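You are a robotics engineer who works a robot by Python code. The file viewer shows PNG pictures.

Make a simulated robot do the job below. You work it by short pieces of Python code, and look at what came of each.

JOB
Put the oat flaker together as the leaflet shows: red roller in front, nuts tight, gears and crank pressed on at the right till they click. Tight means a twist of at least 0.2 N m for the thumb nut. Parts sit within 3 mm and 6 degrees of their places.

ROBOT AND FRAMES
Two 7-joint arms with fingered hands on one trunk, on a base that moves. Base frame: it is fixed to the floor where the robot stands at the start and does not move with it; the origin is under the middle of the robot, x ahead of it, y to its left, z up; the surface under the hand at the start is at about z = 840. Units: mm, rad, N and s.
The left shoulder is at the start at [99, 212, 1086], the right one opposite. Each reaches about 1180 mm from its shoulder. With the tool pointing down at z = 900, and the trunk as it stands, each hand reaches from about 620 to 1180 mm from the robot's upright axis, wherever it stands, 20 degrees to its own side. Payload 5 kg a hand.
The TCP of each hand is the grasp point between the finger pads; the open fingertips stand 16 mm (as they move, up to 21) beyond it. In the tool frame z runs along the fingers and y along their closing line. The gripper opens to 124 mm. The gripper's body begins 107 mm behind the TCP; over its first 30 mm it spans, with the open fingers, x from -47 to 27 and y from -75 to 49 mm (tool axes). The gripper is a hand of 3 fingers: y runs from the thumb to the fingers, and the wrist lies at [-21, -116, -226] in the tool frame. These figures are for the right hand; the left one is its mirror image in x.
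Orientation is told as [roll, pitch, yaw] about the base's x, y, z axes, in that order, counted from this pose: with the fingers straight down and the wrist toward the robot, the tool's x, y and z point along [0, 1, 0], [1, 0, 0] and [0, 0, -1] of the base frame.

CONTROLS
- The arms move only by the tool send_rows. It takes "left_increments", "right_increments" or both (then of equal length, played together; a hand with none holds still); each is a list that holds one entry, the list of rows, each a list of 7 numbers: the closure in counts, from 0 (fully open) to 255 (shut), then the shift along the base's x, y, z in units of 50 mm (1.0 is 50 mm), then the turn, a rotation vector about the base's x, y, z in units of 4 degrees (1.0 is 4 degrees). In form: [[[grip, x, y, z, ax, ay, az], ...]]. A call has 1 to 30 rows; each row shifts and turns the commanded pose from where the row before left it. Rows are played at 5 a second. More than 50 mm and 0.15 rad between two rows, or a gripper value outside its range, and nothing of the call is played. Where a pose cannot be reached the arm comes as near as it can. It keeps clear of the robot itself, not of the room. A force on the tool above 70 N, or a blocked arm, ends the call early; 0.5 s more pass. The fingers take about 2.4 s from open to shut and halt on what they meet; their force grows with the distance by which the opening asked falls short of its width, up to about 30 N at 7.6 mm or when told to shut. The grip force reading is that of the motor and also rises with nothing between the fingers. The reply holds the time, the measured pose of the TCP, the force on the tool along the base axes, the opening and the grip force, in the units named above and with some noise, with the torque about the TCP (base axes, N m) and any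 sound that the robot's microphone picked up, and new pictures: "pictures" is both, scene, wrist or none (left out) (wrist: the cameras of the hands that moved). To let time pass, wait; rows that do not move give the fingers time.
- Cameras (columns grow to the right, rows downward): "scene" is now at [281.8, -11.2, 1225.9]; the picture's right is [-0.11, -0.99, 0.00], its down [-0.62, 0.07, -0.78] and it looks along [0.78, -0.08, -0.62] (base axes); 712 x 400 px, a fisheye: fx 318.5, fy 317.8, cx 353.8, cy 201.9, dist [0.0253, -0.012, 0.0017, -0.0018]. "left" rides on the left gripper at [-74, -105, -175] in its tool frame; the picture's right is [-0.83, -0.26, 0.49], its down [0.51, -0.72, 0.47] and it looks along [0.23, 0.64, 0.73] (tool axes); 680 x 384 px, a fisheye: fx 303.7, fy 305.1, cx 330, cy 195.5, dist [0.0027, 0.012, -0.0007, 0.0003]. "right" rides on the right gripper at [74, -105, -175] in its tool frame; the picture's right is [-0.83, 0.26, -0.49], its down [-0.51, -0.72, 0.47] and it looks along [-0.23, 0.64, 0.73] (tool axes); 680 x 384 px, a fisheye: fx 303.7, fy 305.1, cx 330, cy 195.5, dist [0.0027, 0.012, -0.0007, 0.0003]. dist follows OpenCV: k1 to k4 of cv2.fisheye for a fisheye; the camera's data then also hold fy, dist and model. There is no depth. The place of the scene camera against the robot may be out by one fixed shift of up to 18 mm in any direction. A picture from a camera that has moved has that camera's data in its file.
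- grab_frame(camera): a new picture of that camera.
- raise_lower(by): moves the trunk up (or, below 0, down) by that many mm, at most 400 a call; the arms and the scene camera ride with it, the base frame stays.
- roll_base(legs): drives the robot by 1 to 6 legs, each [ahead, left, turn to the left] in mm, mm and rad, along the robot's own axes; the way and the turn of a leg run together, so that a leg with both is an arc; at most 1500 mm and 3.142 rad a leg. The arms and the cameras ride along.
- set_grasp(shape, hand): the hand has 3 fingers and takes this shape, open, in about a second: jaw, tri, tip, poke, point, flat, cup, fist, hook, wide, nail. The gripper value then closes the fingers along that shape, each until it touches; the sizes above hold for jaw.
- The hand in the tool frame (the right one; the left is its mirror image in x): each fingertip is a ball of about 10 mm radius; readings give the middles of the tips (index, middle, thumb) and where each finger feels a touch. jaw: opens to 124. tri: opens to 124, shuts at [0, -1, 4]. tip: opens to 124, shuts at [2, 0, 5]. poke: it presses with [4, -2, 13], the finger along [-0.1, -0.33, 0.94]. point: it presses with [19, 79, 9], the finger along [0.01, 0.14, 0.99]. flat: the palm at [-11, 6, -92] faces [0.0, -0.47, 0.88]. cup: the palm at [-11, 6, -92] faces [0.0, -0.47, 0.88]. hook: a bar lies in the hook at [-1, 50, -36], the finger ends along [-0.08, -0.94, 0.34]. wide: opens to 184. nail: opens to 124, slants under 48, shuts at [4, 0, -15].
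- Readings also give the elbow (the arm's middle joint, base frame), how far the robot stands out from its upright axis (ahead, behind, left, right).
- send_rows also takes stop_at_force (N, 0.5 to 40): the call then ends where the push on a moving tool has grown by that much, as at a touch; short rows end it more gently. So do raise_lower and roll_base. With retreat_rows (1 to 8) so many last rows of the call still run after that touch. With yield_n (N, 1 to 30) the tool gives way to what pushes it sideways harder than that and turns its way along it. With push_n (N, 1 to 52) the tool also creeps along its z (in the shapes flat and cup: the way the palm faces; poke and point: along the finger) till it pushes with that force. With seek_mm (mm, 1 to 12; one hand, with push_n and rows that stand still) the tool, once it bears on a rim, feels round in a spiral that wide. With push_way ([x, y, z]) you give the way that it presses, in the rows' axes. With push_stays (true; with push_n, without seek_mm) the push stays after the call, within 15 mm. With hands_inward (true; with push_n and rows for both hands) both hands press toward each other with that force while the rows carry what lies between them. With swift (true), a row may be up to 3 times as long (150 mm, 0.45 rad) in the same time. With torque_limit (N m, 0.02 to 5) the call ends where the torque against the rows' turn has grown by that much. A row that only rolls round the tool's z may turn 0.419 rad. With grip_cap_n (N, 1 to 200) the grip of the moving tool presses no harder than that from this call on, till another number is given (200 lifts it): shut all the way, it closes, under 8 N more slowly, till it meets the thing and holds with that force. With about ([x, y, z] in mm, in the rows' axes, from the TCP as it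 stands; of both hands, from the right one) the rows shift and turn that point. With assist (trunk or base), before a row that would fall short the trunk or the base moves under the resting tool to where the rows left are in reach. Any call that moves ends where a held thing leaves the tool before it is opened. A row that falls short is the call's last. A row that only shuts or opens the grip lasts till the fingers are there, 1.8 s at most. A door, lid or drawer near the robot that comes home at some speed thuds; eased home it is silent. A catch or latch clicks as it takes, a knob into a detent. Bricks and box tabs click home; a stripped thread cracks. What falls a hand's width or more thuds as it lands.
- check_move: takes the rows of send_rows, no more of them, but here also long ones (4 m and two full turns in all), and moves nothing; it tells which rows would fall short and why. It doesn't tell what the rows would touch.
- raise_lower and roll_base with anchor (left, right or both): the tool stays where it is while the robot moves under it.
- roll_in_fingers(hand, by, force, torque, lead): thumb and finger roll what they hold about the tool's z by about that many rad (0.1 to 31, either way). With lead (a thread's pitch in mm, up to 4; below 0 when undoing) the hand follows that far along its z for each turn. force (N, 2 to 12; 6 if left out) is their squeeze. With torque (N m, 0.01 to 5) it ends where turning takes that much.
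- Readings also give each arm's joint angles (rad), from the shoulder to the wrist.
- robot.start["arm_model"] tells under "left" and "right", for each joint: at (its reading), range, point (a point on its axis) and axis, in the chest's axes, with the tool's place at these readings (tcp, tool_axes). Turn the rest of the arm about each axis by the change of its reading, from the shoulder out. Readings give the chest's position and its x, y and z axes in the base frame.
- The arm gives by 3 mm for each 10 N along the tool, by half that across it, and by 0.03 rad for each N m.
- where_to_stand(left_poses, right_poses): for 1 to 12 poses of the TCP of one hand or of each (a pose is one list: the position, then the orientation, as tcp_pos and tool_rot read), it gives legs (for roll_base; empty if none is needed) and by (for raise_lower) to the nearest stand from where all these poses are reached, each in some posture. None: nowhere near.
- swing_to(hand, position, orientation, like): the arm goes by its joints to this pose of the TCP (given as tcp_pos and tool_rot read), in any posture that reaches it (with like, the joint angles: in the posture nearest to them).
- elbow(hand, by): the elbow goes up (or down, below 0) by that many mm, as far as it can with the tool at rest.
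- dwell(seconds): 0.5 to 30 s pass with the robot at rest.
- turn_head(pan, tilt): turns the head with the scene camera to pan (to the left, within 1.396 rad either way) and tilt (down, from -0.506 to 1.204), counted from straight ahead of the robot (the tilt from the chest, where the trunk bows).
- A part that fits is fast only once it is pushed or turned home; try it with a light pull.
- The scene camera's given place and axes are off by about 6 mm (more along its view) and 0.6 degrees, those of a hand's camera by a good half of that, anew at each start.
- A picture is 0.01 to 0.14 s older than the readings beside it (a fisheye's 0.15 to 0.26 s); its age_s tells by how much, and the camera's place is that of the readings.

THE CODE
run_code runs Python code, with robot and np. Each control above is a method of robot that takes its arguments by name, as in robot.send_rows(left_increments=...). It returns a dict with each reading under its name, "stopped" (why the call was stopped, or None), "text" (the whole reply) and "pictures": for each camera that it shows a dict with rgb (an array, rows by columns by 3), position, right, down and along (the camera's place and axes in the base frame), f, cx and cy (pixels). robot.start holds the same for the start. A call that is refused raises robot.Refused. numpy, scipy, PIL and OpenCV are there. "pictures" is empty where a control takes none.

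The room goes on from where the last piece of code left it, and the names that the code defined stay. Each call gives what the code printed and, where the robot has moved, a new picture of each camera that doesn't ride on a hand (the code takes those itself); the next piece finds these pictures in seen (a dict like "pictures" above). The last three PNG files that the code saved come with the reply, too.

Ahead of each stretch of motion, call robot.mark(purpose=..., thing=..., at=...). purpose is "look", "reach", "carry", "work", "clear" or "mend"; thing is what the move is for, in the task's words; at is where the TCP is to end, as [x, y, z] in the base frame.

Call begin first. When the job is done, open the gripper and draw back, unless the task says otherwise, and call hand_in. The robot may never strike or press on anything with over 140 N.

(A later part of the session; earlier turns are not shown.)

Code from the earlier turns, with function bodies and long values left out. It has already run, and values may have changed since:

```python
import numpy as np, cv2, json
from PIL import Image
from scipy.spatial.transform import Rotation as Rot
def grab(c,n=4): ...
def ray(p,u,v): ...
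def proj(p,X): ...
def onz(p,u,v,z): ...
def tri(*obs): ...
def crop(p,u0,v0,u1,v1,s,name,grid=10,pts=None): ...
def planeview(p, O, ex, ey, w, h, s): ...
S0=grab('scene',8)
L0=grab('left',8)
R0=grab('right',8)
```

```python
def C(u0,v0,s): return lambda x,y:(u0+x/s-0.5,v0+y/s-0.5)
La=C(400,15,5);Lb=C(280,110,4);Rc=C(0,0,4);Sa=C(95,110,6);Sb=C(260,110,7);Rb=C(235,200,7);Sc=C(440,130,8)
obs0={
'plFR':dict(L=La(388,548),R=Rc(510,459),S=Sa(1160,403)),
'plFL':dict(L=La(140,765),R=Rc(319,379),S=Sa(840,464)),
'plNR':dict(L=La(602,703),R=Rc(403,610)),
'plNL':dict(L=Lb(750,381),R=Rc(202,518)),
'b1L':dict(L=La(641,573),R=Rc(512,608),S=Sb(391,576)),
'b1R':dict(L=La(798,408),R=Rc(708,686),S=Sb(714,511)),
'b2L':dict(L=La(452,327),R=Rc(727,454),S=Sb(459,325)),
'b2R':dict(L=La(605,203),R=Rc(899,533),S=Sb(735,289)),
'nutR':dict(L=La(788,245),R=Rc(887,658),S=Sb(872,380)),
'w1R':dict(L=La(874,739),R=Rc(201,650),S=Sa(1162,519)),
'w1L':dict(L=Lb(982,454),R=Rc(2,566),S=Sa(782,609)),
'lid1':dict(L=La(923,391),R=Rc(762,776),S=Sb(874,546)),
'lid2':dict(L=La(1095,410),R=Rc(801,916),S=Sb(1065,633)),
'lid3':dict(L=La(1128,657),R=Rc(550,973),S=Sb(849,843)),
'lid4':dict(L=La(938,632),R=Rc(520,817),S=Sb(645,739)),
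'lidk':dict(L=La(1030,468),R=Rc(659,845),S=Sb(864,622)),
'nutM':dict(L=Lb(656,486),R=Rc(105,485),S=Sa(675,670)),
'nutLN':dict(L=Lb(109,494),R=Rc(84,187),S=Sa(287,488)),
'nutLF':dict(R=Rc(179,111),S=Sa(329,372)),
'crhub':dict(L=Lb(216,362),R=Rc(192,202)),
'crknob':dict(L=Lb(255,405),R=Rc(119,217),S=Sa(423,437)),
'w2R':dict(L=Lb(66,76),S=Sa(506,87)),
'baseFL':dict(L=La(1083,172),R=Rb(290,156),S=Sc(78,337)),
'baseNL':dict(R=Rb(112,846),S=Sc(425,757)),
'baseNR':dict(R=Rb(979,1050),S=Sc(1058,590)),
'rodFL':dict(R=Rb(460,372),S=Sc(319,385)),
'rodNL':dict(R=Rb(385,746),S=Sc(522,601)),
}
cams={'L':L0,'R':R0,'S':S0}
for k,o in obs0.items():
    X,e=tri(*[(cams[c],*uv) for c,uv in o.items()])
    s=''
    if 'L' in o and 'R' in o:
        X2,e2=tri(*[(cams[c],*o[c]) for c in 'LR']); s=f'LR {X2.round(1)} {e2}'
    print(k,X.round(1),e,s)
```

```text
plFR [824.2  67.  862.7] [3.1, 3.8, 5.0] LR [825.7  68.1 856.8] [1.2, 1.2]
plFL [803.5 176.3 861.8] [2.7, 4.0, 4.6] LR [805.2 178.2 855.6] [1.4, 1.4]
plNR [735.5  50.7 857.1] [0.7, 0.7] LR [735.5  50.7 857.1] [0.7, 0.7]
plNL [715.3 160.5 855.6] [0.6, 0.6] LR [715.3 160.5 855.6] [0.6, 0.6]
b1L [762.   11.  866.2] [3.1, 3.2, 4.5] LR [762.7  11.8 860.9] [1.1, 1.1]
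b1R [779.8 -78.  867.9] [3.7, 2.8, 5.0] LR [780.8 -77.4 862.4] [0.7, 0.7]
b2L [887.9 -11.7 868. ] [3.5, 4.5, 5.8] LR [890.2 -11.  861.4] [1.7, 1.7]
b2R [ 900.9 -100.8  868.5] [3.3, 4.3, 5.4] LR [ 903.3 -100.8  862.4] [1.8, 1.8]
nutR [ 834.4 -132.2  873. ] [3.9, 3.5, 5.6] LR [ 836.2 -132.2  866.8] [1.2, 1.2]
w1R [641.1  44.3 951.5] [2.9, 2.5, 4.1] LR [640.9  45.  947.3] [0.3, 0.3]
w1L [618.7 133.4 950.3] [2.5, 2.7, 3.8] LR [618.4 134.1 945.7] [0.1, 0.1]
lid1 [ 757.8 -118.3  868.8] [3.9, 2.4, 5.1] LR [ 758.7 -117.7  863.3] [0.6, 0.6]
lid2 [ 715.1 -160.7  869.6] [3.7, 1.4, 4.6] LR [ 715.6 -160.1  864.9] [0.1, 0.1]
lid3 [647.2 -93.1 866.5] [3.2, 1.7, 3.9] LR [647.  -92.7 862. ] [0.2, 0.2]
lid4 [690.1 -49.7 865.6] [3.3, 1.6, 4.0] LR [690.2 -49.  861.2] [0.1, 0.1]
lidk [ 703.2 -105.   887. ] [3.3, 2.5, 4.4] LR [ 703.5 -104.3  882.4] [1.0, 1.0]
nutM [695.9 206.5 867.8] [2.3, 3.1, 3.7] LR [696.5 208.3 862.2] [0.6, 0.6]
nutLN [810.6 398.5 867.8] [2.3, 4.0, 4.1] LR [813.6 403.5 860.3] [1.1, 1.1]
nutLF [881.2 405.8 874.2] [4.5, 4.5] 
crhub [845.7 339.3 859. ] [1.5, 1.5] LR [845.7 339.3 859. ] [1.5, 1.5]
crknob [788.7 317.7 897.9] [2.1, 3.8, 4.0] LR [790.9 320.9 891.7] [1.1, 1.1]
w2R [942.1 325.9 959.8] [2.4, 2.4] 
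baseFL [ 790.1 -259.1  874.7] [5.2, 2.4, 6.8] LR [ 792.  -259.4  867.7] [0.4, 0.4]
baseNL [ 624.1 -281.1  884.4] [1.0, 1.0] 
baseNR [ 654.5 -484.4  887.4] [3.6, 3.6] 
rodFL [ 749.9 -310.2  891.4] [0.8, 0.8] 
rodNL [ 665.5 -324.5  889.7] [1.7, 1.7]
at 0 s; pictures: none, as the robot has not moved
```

```python
from scipy.optimize import least_squares
Sl=C(395,20,7);Rl=C(270,20,5)
obs0['lfTL']=dict(S=Sl(55,75),R=Rl(461,55))
obs0['lfBL']=dict(S=Sl(140,940),R=Rl(30,745),L=La(806,115))
def adj(p,d):
    # d: 3 translation (camera axes), 3 rotation (camera axes)
    q=dict(p); M=np.stack([p['right'],p['down'],p['along']],1)
    U,_,Vt=np.linalg.svd(M); M=U@Vt
    q['position']=p['position']+M@d[:3]; M2=M@Rot.from_rotvec(d[3:]).as_matrix()
    q['right'],q['down'],q['along']=M2.T; return q
keys=list(obs0)
X0=np.array([tri(*[(cams[c],*uv) for c,uv in obs0[k].items()])[0] for k in keys])
levels=[['plFR','plFL','plNR','plNL'],['b1L','b1R','b2L','b2R'],['nutR','nutM','nutLN','nutLF'],['w1R','w1L','w2R'],['lid1','lid2','lid3','lid4'],['baseFL','baseNL','baseNR','rodFL','rodNL']]
def res(x):
    cs={c:adj(cams[c],x[6*i:6*i+6]) for i,c in enumerate('LRS')}
    X=x[18:].reshape(-1,3); r=[]
    for k,Xk in zip(keys,X):
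        for c,uv in obs0[k].items(): r+=list((proj(cs[c],Xk)-uv)/0.35)
    for i,(st,sr) in enumerate([(2,.004),(2,.004),(10,.007)]):
        r+=list(x[6*i:6*i+3]/st)+list(x[6*i+3:6*i+6]/sr)
    for lv in levels:
        z=np.array([X[keys.index(k),2] for k in lv]); r+=list((z-z.mean())/0.3)
    return np.array(r)
sol=least_squares(res,np.r_[np.zeros(18),X0.ravel()],loss='soft_l1',x_scale=np.r_[np.tile([1,1,1,.003,.003,.003],3),np.ones(X0.size)])
print(sol.x[:18].reshape(3,6).round(4),sol.cost)
PT=dict(zip(keys,sol.x[18:].reshape(-1,3)))
CAL={n:sol.x[6*i:6*i+6] for i,n in enumerate(['left','right','scene'])}
cs={c:adj(cams[c],sol.x[6*i:6*i+6]) for i,c in enumerate('LRS')}
for k in keys: print(k,PT[k].round(1),{c:(proj(cs[c],PT[k])-uv).round(1).tolist() for c,uv in obs0[k].items()})
S=cs['S']
print('leaflet BR',onz(S,*Sl(1078,878),PT['lfBL'][2]),'TR',onz(S,*Sl(1005,163),PT['lfTL'][2]))
for n,uv in dict(tNL=(52,372),tNR=(657,227),tFL=(133,153)).items(): print(n,onz(S,*uv,PT['lfBL'][2]))
```

```text
[[ 9.4630e-01  3.2020e-01  1.9341e+00 -2.7000e-03 -6.0000e-04  5.0000e-04]
 [ 6.9820e-01 -5.8070e-01 -3.0667e+00  6.0000e-04  1.0000e-04  2.0000e-04]
 [-2.7963e+00  3.9033e+00  5.0078e+00 -8.9000e-03 -2.2000e-03  4.9000e-03]] 21.83575378477985
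plFR [824.9  69.9 857.2] {'L': [0.0, -0.1], 'R': [-0.1, -0.0], 'S': [-0.0, -0.0]}
plFL [803.6 179.3 857.2] {'L': [0.1, 0.0], 'R': [0.1, -0.1], 'S': [-0.1, 0.0]}
plNR [735.   52.5 857.2] {'L': [-0.0, 0.0], 'R': [0.0, 0.0]}
plNL [714.  161.8 857.2] {'L': [-0.0, 0.0], 'R': [0.0, 0.0]}
b1L [762.4  13.7 860.5] {'L': [0.1, 0.1], 'R': [0.0, -0.1], 'S': [0.0, -0.1]}
b1R [781.4 -75.9 860.6] {'L': [-0.1, -0.0], 'R': [0.0, 0.1], 'S': [-0.0, 0.0]}
b2L [890.5  -9.3 860.6] {'L': [0.0, 0.0], 'R': [0.0, -0.2], 'S': [0.1, 0.2]}
b2R [904.3 -99.2 860.5] {'L': [0.0, 0.2], 'R': [-0.1, -0.2], 'S': [0.3, -0.2]}
nutR [ 837.3 -130.9  864.7] {'L': [-0.0, 0.0], 'R': [-0.0, -0.1], 'S': [0.1, 0.0]}
w1R [640.3  47.1 947.9] {'L': [0.1, -0.0], 'R': [0.1, -0.1], 'S': [-0.1, 0.1]}
w1L [617.3 135.7 947.8] {'L': [-0.0, -0.1], 'R': [-0.2, 0.0], 'S': [0.0, 0.0]}
lid1 [ 759.6 -116.6  860.9] {'L': [-0.1, -0.0], 'R': [0.1, 0.2], 'S': [-0.2, 0.1]}
lid2 [ 717.  -159.5  860.9] {'L': [-0.5, 0.1], 'R': [0.1, 0.4], 'S': [-0.1, -0.0]}
lid3 [647.  -90.8 860.8] {'L': [0.1, 0.1], 'R': [-0.1, -0.2], 'S': [0.4, -0.1]}
lid4 [689.8 -47.1 860.7] {'L': [0.1, -0.2], 'R': [-0.2, 0.2], 'S': [-0.1, -0.5]}
lidk [ 703.8 -102.9  880.3] {'L': [0.2, 0.5], 'R': [0.2, -0.2], 'S': [-0.0, -0.1]}
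nutM [694.9 209.1 864.7] {'L': [0.0, 0.0], 'R': [-0.0, 0.0], 'S': [-0.0, -0.1]}
nutLN [810.1 401.3 864.6] {'L': [0.1, -0.2], 'R': [-0.1, 0.1], 'S': [-0.2, -0.0]}
nutLF [887.2 416.8 864.7] {'R': [0.2, -0.1], 'S': [-0.0, 0.4]}
crhub [843.  338.9 861.8] {'L': [0.0, 0.0], 'R': [0.0, -0.0]}
crknob [788.3 320.4 894.4] {'L': [-0.0, -0.1], 'R': [0.0, 0.2], 'S': [-0.1, -0.1]}
w2R [952.  331.4 947.9] {'L': [-0.1, 0.1], 'S': [0.3, -0.0]}
baseFL [ 793.  -259.4  866.4] {'L': [0.3, -0.9], 'R': [-0.1, 0.0], 'S': [-0.3, -0.0]}
baseNL [ 628.7 -283.8  866.5] {'R': [-0.1, -0.3], 'S': [0.4, 0.2]}
baseNR [ 662.4 -497.4  866.4] {'R': [-0.1, 0.1], 'S': [0.0, -0.4]}
rodFL [ 764.8 -317.2  866.5] {'R': [0.2, 0.0], 'S': [-0.2, 0.3]}
rodNL [ 674.4 -331.1  866.5] {'R': [0.2, -0.0], 'S': [-0.2, 0.7]}
lfTL [1051.6 -207.8 1107.1] {'S': [0.1, 0.2], 'R': [-0.0, -0.2]}
lfBL [ 905.5 -217.9  846. ] {'S': [0.2, -0.5], 'R': [-0.2, 0.8], 'L': [-0.5, -0.0]}
leaflet BR [ 934.5042028  -634.77340865  845.97765627] TR [1075.92787308 -620.53371537 1107.14121294]
tNL [389.88875226 437.47062562 845.97765627]
tNR [ 568.08695743 -748.85659506  845.97765627]
tFL [1039.31790425  555.31294503  845.97765627]
at 0 s; pictures: none, as the robot has not moved
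```

```python
RB=np.array([[0,1,0],[1,0,0],[0,0,-1]],float).T
def Rm(rpy): return Rot.from_euler('xyz',rpy).as_matrix()@RB
def Rd(r=0,p=0,y=0): return Rm(np.radians([r,p,y]))
def rpy_of(R): return Rot.from_matrix(R@RB.T).as_euler('xyz')
ST=dict(robot.start); LOG=[]
GRIP={'left':0,'right':0}
def upd(r):
    for k,v in r.items():
        if k!='pictures': ST[k]=v
    LOG.append({k:v for k,v in r.items() if k!='pictures'}); return r
def pose(h): return np.array(ST[h+'_tcp_pos'],float),Rm(ST[h+'_tool_rot'])
# camera in tool frame
CT={}
for h,p in (('left',L0),('right',R0)):
    t,R=pose(h); CT[h]=dict(pos=R.T@(p['position']-t),M=R.T@np.stack([p['right'],p['down'],p['along']],1))
    print(h,CT[h]['pos'].round(1),CT[h]['M'].round(4).T.tolist())
def vcam(h,t,R):
    p=dict(L0 if h=='left' else R0); p['position']=np.array(t)+R@CT[h]['pos']; p['right'],p['down'],p['along']=(R@CT[h]['M']).T; return p
TL,BL=PT['lfTL'],PT['lfBL'];BR=np.array([934.5,-634.8,846]);TR=TL+BR-BL
lf=np.array([BL+(BR-BL)*a+(TL-BL)*b for a in np.linspace(0.03,.97,6) for b in np.linspace(0.03,.88,4)])
mask=np.zeros((384,680),np.uint8)
cv2.fillPoly(mask,[np.array([(395,110),(430,105),(600,170),(680,170),(680,384),(280,384),(280,330),(340,250),(322,180)])],1)
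yy,xx=np.mgrid[:384,:680]; mask[np.hypot(xx-330,yy-195)>335]=1
nrm=np.cross(BR-BL,TL-BL); nrm/=np.linalg.norm(nrm); print(nrm)
best=[]
rng=np.random.default_rng(0)
for i in range(60000):
    t=rng.uniform([700,-680,1000],[950,-300,1250]); a=rng.uniform([-30,-50,-50],[30,10,40])
    R=Rd(*a); p=vcam('right',t,R); uv=proj(p,lf)
    if (uv<5).any() or (uv[:,0]>674).any() or (uv[:,1]>378).any(): continue
    if mask[uv[:,1].astype(int),uv[:,0].astype(int)].any(): continue
    tips=np.array([t+R@np.array(q) for q in ([0,91,15],[0,-83,15],[0,90,-60])])
    if ((tips-BL)@nrm).min()<60 or tips[:,2].min()<1040: continue
    d=lf-p['position']; dd=np.linalg.norm(d,axis=1); sc=np.mean(np.sqrt(np.abs(d@nrm)/dd)/dd)
    best.append((sc*304,t.round(),a.round()))
best.sort(key=lambda x:-x[0])
for b in best[:12]: print(b)
```

```text
left [ -75.  -104.1 -175. ] [[-0.829, -0.2648, 0.4925], [0.5097, -0.7201, 0.4709], [0.2301, 0.6414, 0.7319]]
right [  75.6 -104.8 -174.3] [[-0.8311, 0.2603, -0.4914], [-0.5052, -0.7227, 0.4716], [-0.2324, 0.6402, 0.7321]]
[-0.87019454 -0.06044716  0.4889863 ]
(np.float64(0.7206231788993746), array([ 885., -388., 1072.]), array([-22.,  -8., -49.]))
(np.float64(0.6981552077975521), array([ 825., -517., 1102.]), array([ -3., -22., -20.]))
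(np.float64(0.6916408071801544), array([ 860., -426., 1122.]), array([-13., -20., -36.]))
(np.float64(0.6851273694064365), array([ 862., -374., 1091.]), array([-20., -25., -46.]))
(np.float64(0.6849157230388739), array([ 839., -586., 1067.]), array([ 13.,  -4., -18.]))
(np.float64(0.6798905904586838), array([ 807., -423., 1093.]), array([-15., -28., -25.]))
(np.float64(0.6777846182352645), array([ 819., -522., 1098.]), array([  6., -17., -24.]))
(np.float64(0.6777804853158131), array([ 854., -378., 1093.]), array([-16., -19., -47.]))
(np.float64(0.6749827775768852), array([ 879., -564., 1157.]), array([-24., -28.,  22.]))
(np.float64(0.6748719556807218), array([ 832., -554., 1120.]), array([ -0., -16., -21.]))
(np.float64(0.6741105092041645), array([ 834., -508., 1131.]), array([ -3., -18., -25.]))
(np.float64(0.6727396805042829), array([ 939., -581., 1164.]), array([-16., -16.,  18.]))
at 0 s; pictures: none, as the robot has not moved
```

```python
from scipy.spatial.transform import Slerp
from scipy.interpolate import CubicSpline, PchipInterpolator
for i in range(3):
    p=robot.grab_frame(camera='right')['pictures']['right']; print(p['position'],p['along'])
CMD={h:pose(h) for h in('left','right')}
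def plan(h,wps,grip=None,v=38.,w=0.11,n=None,start=None,gspan=(0,1)):
    """smooth rows through waypoints [(pos,R),...]; v mm/row, w rad/row peak"""
    p0,R0_=start if start is not None else CMD[h]
    Ps=[np.array(p0,float)];Rs=[R0_]
    for p,R in wps:
        Ps.append(np.array(p,float) if p is not None else Ps[-1]);Rs.append(R if R is not None else Rs[-1])
    Ps=np.array(Ps);Rr=Rot.from_matrix(np.array(Rs))
    seg=[max(np.linalg.norm(Ps[i+1]-Ps[i])/v,(Rr[i+1]*Rr[i].inv()).magnitude()/w,1e-3) for i in range(len(Ps)-1)]
    s=np.r_[0,np.cumsum(seg)];L=s[-1]
    f=PchipInterpolator(s,Ps) if len(Ps)>2 else (lambda x:Ps[0]+(Ps[1]-Ps[0])*(np.asarray(x)/L)[...,None])
    sl=Slerp(s,Rr)
    N=n or max(2,int(np.ceil(L+min(2,L))))
    while True:
        vel=np.minimum(np.minimum((np.arange(N)+.7)/2.5,(N-np.arange(N)-.3)/2.5),1)
        ss=np.clip(np.r_[0,np.cumsum(vel)]/vel.sum()*L,0,L)
        P=f(ss);Q=sl(ss);dp=np.diff(P,axis=0);dr=(Q[1:]*Q[:-1].inv()).as_rotvec()
        if np.linalg.norm(dp,axis=1).max()<49 and np.linalg.norm(dr,axis=1).max()<0.147: break
        N+=1
    g0=GRIP[h];g1=g0 if grip is None else grip
    g=g0+(g1-g0)*np.clip(((np.arange(N)+1)/N-gspan[0])/max(gspan[1]-gspan[0],1e-6),0,1)
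    return [[float(round(g[i])),*(dp[i]/50).tolist(),*(dr[i]/np.radians(4)).tolist()] for i in range(N)]
def endpose(h,rows,start=None):
    p,R=start if start is not None else CMD[h];p=np.array(p,float)
    for r in rows:
        p=p+np.array(r[1:4])*50;R=Rot.from_rotvec(np.array(r[4:7])*np.radians(4)).as_matrix()@R
    return p,R
def brief(h):
    print(f"{h}: t={ST['t']} pos={np.round(ST[h+'_tcp_pos'],1).tolist()} rpy={np.degrees(ST[h+'_tool_rot']).round(1).tolist()} F={ST[h+'_force']} T={ST[h+'_wrist_torque']} open={ST[h+'_opening']} gf={ST[h+'_finger_force']}")
def send(rowsd,verbose=False,**kw):
    N=max(len(r) for r in rowsd.values())
    for h in rowsd:
        rowsd[h]=list(rowsd[h])+[[rowsd[h][-1][0],0,0,0,0,0,0]]*(N-len(rowsd[h]))
    nch=int(np.ceil(N/30));cut=np.linspace(0,N,nch+1).round().astype(int)
    for a,b in zip(cut[:-1],cut[1:]):
        args={h+'_increments':[rows[a:b]] for h,rows in rowsd.items()}
        r=upd(robot.send_rows(**args,**kw))
        for h,rows in rowsd.items():
            GRIP[h]=rows[b-1][0];e=endpose(h,rows[a:b]);m=pose(h)
            special=any(k in kw for k in('push_n','yield_n','about'))
            dev=np.linalg.norm(e[0]-m[0]);da=Rot.from_matrix(e[1]@m[1].T).magnitude()
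            CMD[h]=m if (r['stopped'] or special) else e
            if not(r['stopped'] or special) and (dev>2.5 or da>0.02): print('DEV',h,(m[0]-e[0]).round(1),round(da,3))
        if verbose: print(r['text'])
        else:
            ex=[l for l in r['text'].split('\n') if not any(l.startswith(k) for k in('t:','left_','right_','trunk travel','robot x','stands out','chest ','head pan'))]
            if ex: print('  >>',ex)
        if r['stopped']: print('STOPPED',r['stopped']);break
    for h in rowsd: brief(h)
    return r
def go(h,wps,grip=None,v=38.,w=0.11,n=None,gspan=(0,1),**kw):
    return send({h:plan(h,wps,grip,v,w,n,gspan=gspan)},**kw)
def chk(h,wps):
    p,R=CMD[h];rows=[]
    for q,Q in wps:
        q=p if q is None else np.array(q,float);Q=R if Q is None else Q
        rows.append([0,*((q-p)/50).tolist(),*(Rot.from_matrix(Q@R.T).as_rotvec()/np.radians(4)).tolist()]);p,R=q,Q
    r=robot.check_move(**{h+'_increments':[rows]});print(r['text']);return r
r=chk('right',[([825,-517,1102],Rd(-3,-22,-20))]);print(r.keys())
```

```text
[ 532.7 -197.4 1287.3] [ 0.6414 -0.2326 -0.731 ]
[ 532.7 -197.4 1287.3] [ 0.6414 -0.2326 -0.731 ]
[ 532.7 -197.4 1287.3] [ 0.6414 -0.2326 -0.731 ]
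every row is in reach
right fingertips at the last pose, as now bent (base frame): [[891.0, -531.0, 1124.0], [884.0, -555.0, 1124.0], [763.0, -494.0, 1073.0]]
dict_keys(['stopped', 'text', 'every row is in reach', 'right fingertips at the last pose, as now bent (base frame)', 'pictures'])
at 0 s; pictures: scene
```

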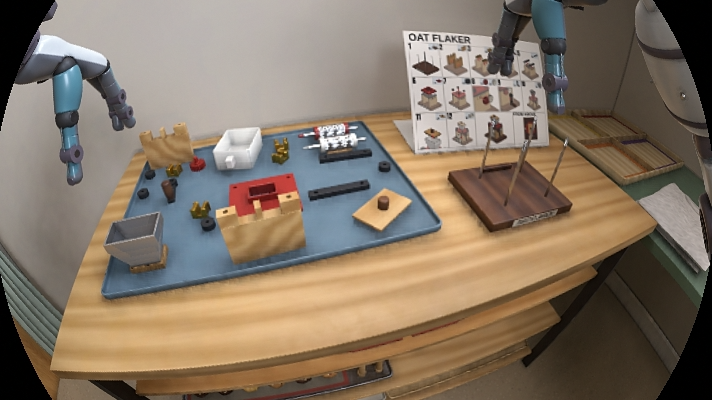

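```python
robot.mark(purpose='look',thing='leaflet',at=[825,-517,1102])
r=go('right',[([825,-517,1102],Rd(-3,-22,-20))],verbose=True)
R1=grab('right',10);S1=grab('scene',6)
Image.fromarray(cv2.resize(R1['rgb'],None,fx=2,fy=2,interpolation=cv2.INTER_CUBIC)).save('a.png')
ex=(BR-BL)/np.linalg.norm(BR-BL);ey=(BL-TL)/np.linalg.norm(BL-TL)
im=planeview(adj(R1,CAL['right']),TL-10*ex-10*ey,ex,ey,450,320,3.2);Image.fromarray(im).save('b.png')
```

```text
DEV right [ 0.9  2.4 -2.4] 0.006
t: 2.8
left_tcp_pos: [626.4, 296.3, 1069.5]
left_tool_rot: [0.0, -0.001, 0.001]
left_force: [1.0, -0.2, -0.3]
left_wrist_torque: [0.0, 0.0, -0.03]
left_opening: 123.5
left_finger_force: 0.1
left_shape: jaw
left_fingertips: [[-8.6, 70.6, 3.7], [15.7, 70.8, 5.5], [-0.3, -71.8, 1.8]]
left_joint angles: [1.698, 0.93, -0.367, 2.22, 1.161, -2.009, 0.81]
left_elbow: [374.3, 589.4, 971.0]
right_tcp_pos: [825.9, -514.6, 1099.6]
right_tool_rot: [-0.049, -0.383, -0.355]
right_force: [0.6, -0.5, 0.2]
right_wrist_torque: [0.0, -0.02, 0.02]
right_opening: 123.7
right_finger_force: 0.1
right_shape: jaw
right_fingertips: [[9.3, 71.6, 3.7], [-16.1, 71.9, 5.3], [0.2, -71.2, 1.6]]
right_joint angles: [1.876, 1.169, -0.754, 1.817, -2.386, 1.429, -2.374]
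right_elbow: [307.1, -642.7, 1043.2]
right joints allow a turn about the tool's z of: [5.411, -0.524]
trunk travel left (down, up): [-275.0, 288.0]
robot x, y, heading: [2.4, 0.5, -0.003]
stands out: [907.0, 297.0, 685.0, 733.0]
chest position: [82.4, 0.7, 1097.6]
chest axes: [[0.8075, 0.0, -0.5899], [0.0, 1.0, 0.0], [0.5899, 0.0, 0.8075]]
head pan, tilt: [-0.106, 0.672]
right: t=2.8 pos=[825.9, -514.6, 1099.6] rpy=[-2.8, -21.9, -20.3] F=[0.6, -0.5, 0.2] T=[0.0, -0.02, 0.02] open=123.7 gf=0.1
at 3 s; pictures: scene, a.png, b.png
```

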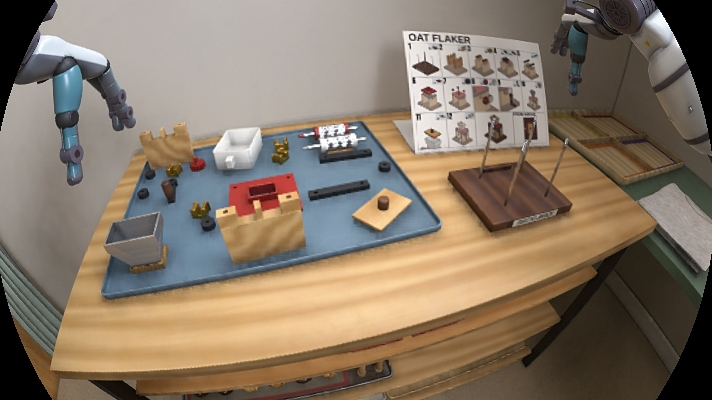

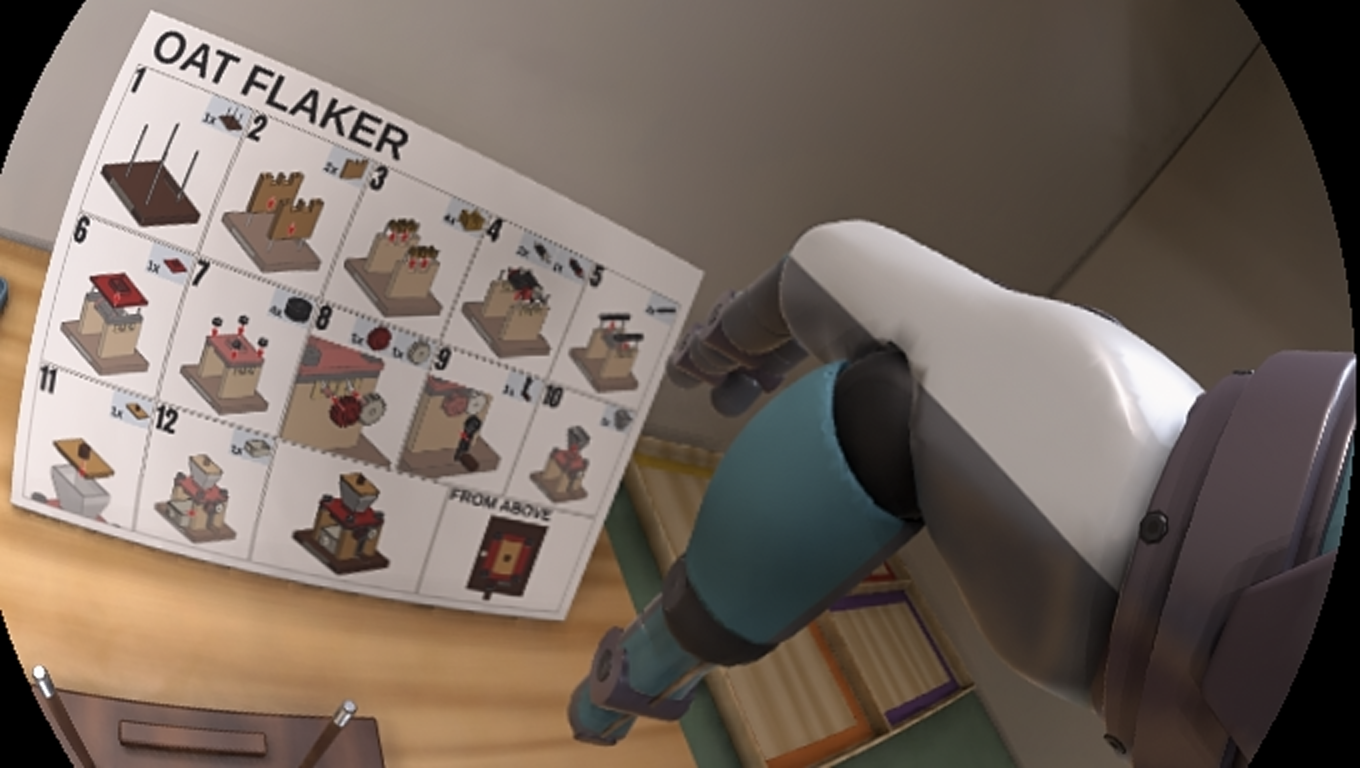

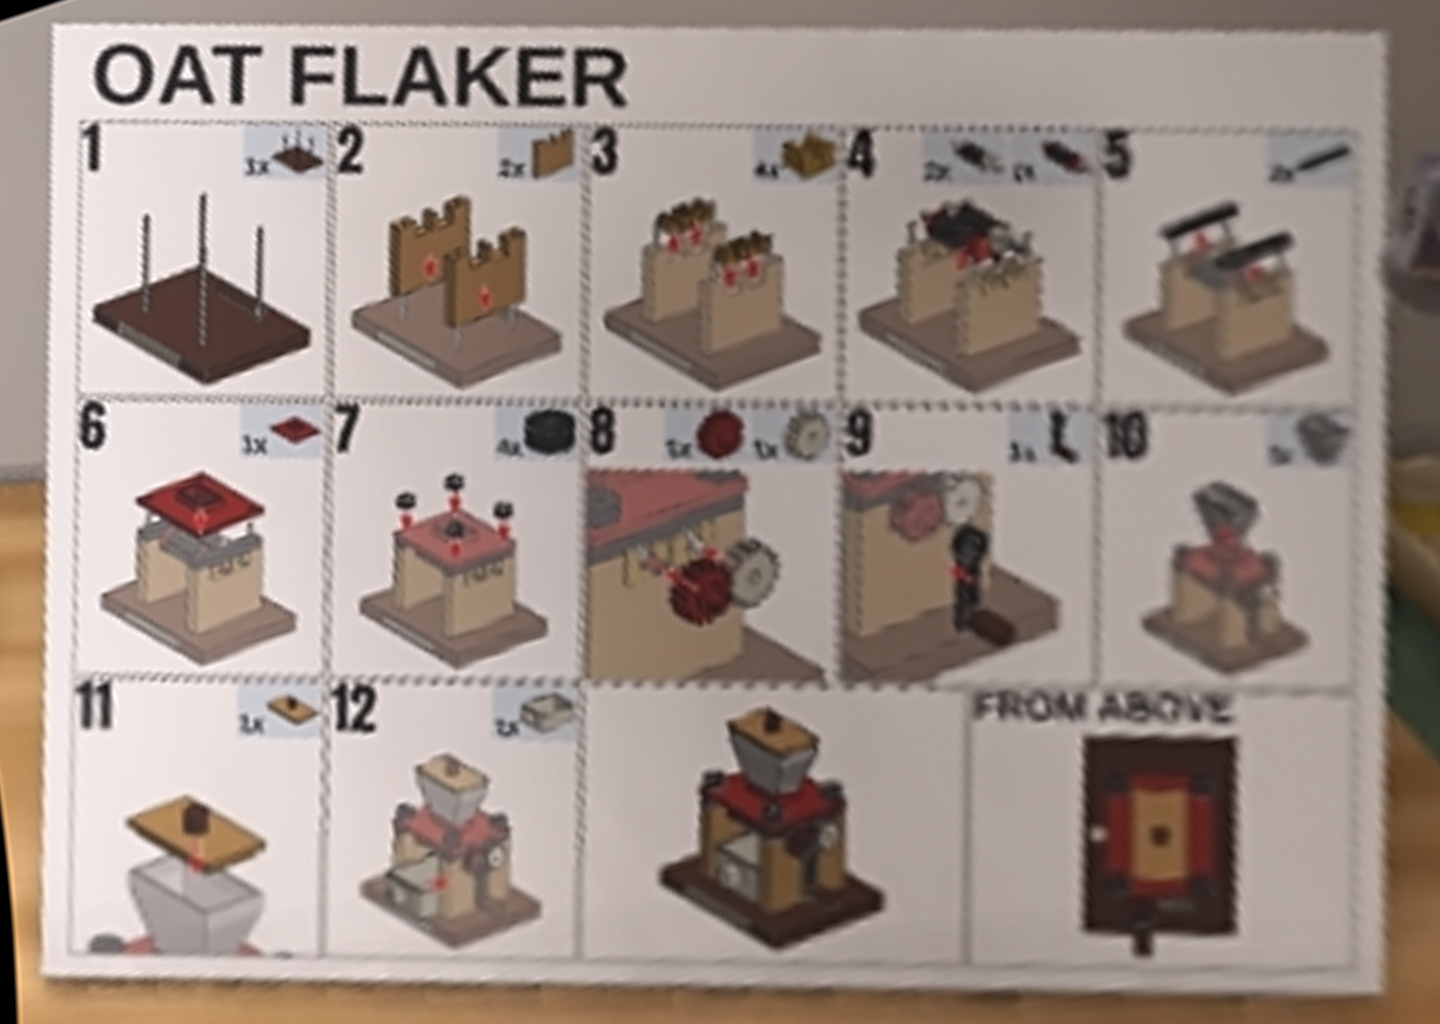

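```python
q=adj(R1,CAL['right'])
a=planeview(q,TL+165*ex+25*ey,ex,ey,170,92,8)
b=planeview(q,TL+165*ex+113*ey,ex,ey,170,92,8)
Image.fromarray(a).save('a.png');Image.fromarray(b).save('b.png')
crop(R1,0,320,210,384,6,'c.png')
print(R1['position'],vcam('right',*pose('right'))['position'])
```

```text
[ 702.9 -382.3 1219.8] [ 704.28644656 -379.92468436 1218.44949718]
at 3 s; pictures: a.png, b.png, c.png
```

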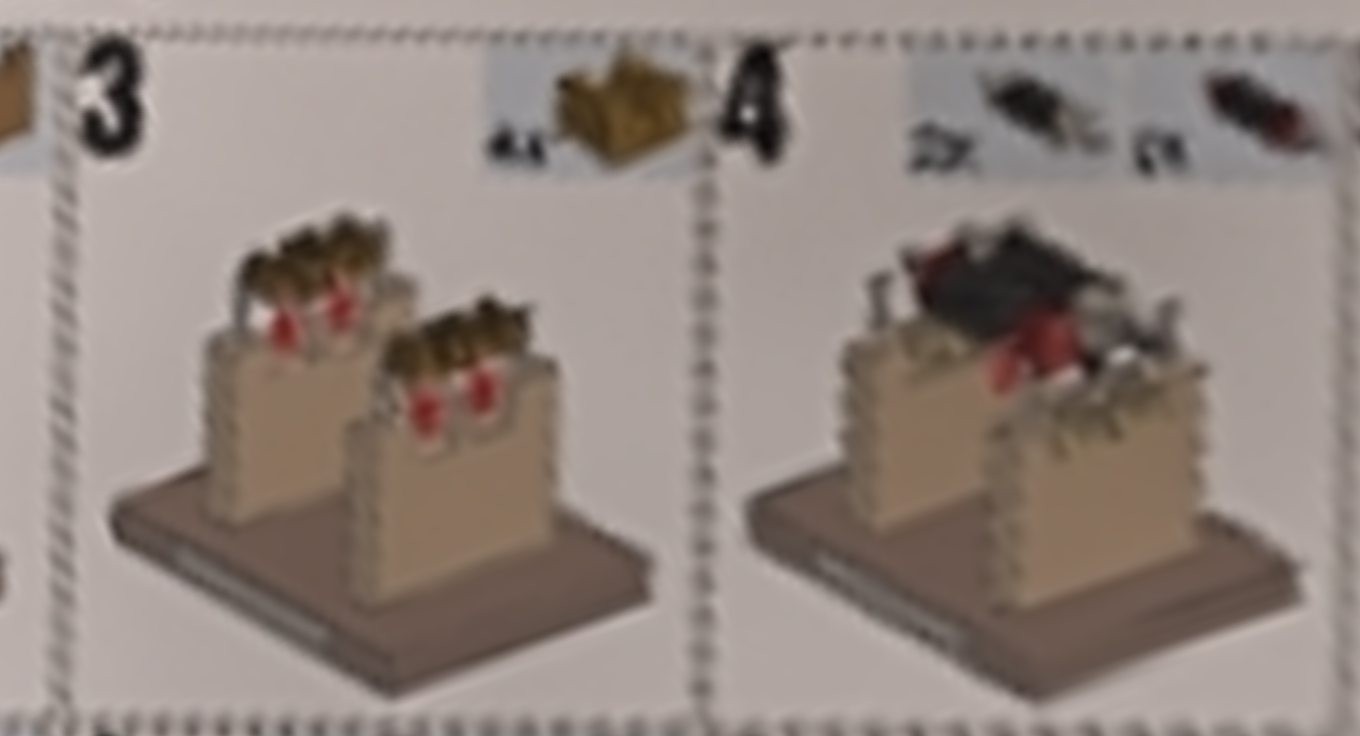

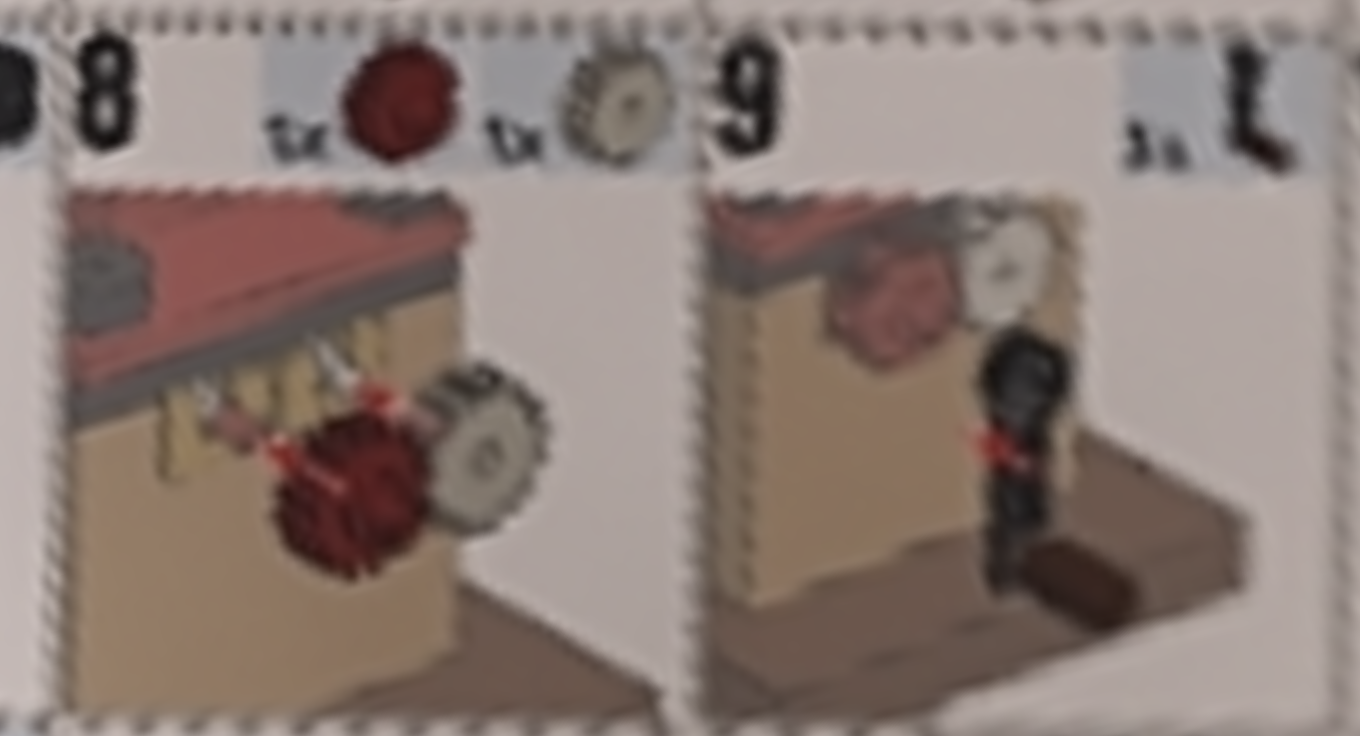

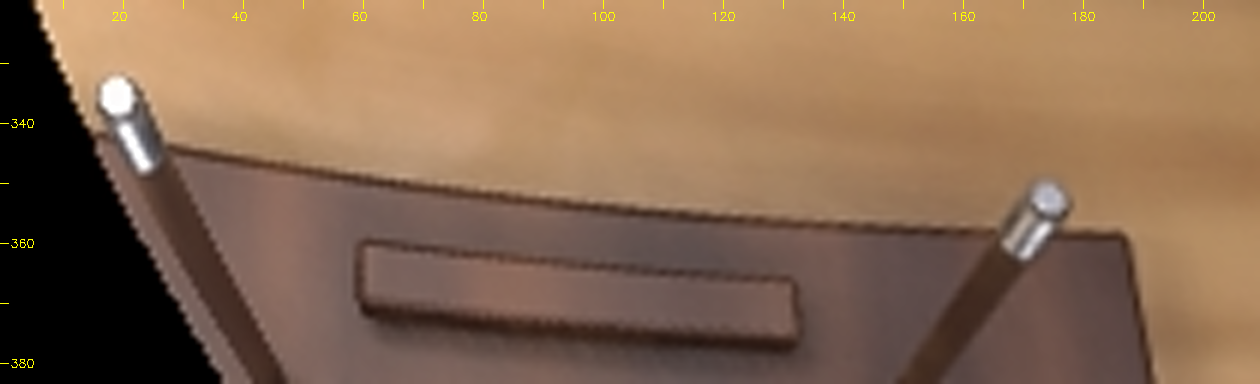

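```python
PICS={'L0':L0,'R0':R0,'S0':S0,'R1':R1,'S1':S1}
OBS=[]
for k,o in obs0.items():
    for c,uv in o.items(): OBS.append((c+'0',k,*uv))
def addobs(pn,conv,**kw):
    global OBS
    for k,xy in kw.items():
        OBS=[o for o in OBS if not(o[0]==pn and o[1]==k)]
        OBS.append((pn,k,*conv(*xy)))
addobs('R1',C(0,320,6),topFL=(117,95),topFR=(1049,199),baseFR=(1128,233),stFL=(360,240),stFR=(797,278))
addobs('R1',C(0,0,2),lfTL=(152,10),lfTR=(703,272),lfBR=(565,619),lfBL=(12,503))
def full(p,name,s=2): Image.fromarray(cv2.resize(p['rgb'],None,fx=s,fy=s,interpolation=cv2.INTER_CUBIC)).save(name)
def snap(h,name,n=6):
    p=grab(h,n);p['st']={k:v for k,v in ST.items() if k.startswith(h) or k=='t'};PICS[name]=p;return p
robot.mark(purpose='reach',thing='near side wall',at=[629,91,915])
r=go('right',[([735,-470,1085],Rd(0,0,-4))])
R2=snap('right','R2');S2=snap('scene','S2')
full(R2,'a.png');crop(S2,395,20,595,240,5,'b.png')
print(R2['position'],vcam('right',*pose('right'))['position'])
```

```text
>> ["right joints allow a turn about the tool's z of: [1.571, -0.349]"]
right: t=4.8 pos=[734.5, -468.7, 1083.2] rpy=[-0.1, -0.2, -4.0] F=[-0.3, 0.8, 0.3] T=[0.02, -0.01, 0.03] open=123.7 gf=0.1
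[ 635.  -386.6 1257.1] [ 634.58526129 -385.77268404 1256.96019468]
at 5 s; pictures: scene, a.png, b.png
```

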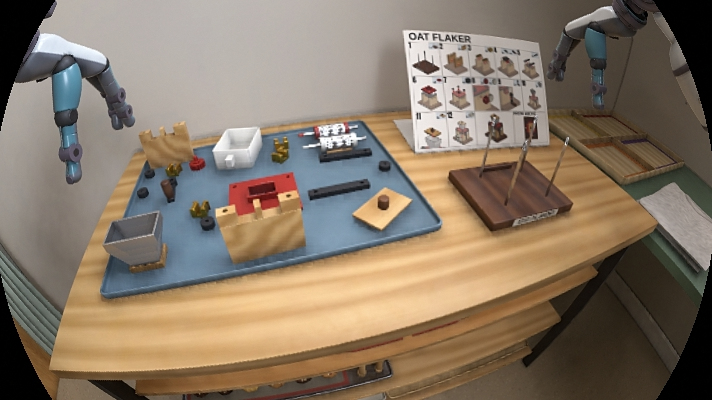

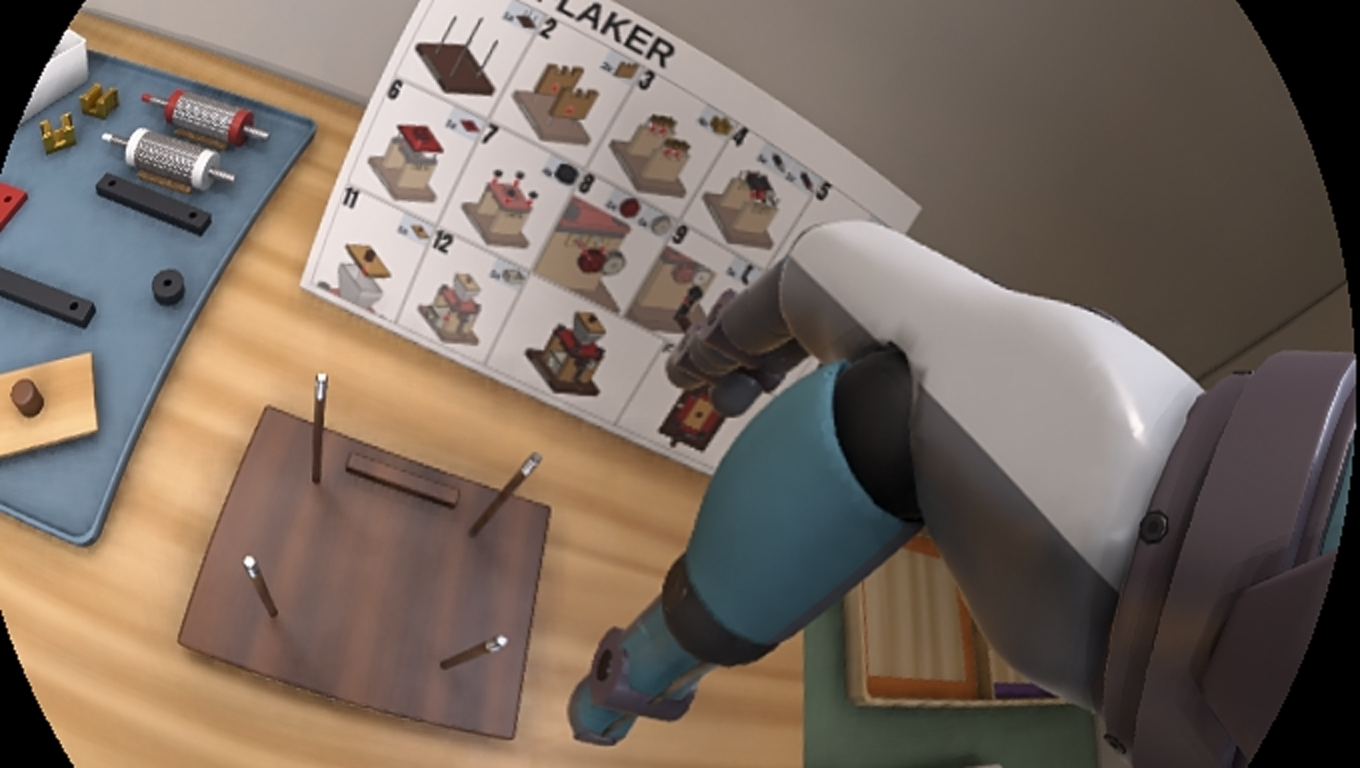

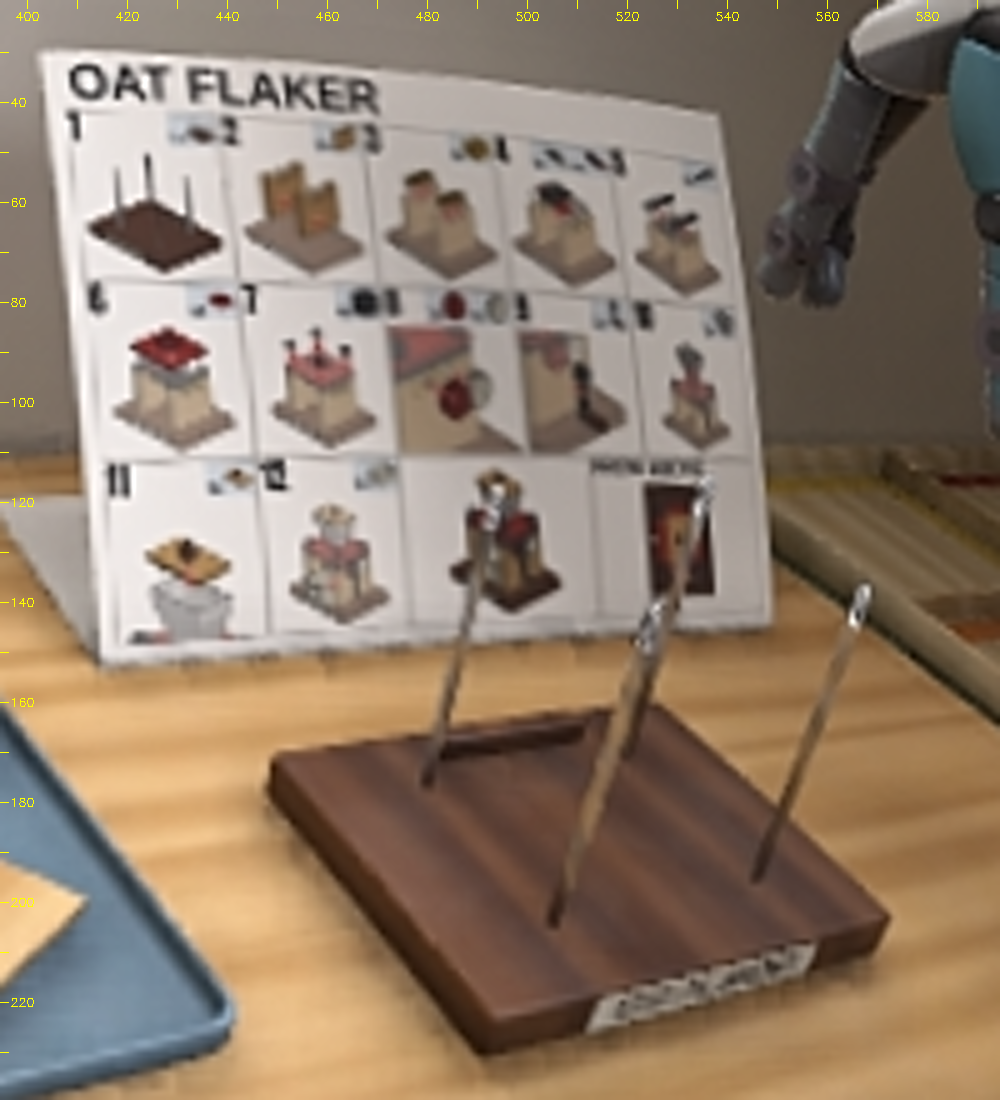

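```python
crop(R2,80,178,285,378,6,'a.png')
crop(R2,0,20,170,230,6,'b.png')
print(S0['position'],S1['position'],S2['position'],S0['along'],S2['along'])
```

```text
[ 281.8  -11.2 1225.9] [ 281.7  -11.3 1226.1] [ 282.5  -11.3 1223.7] [ 0.7776 -0.0836 -0.6231] [ 0.7776 -0.0836 -0.6231]
at 5 s; pictures: a.png, b.png
```

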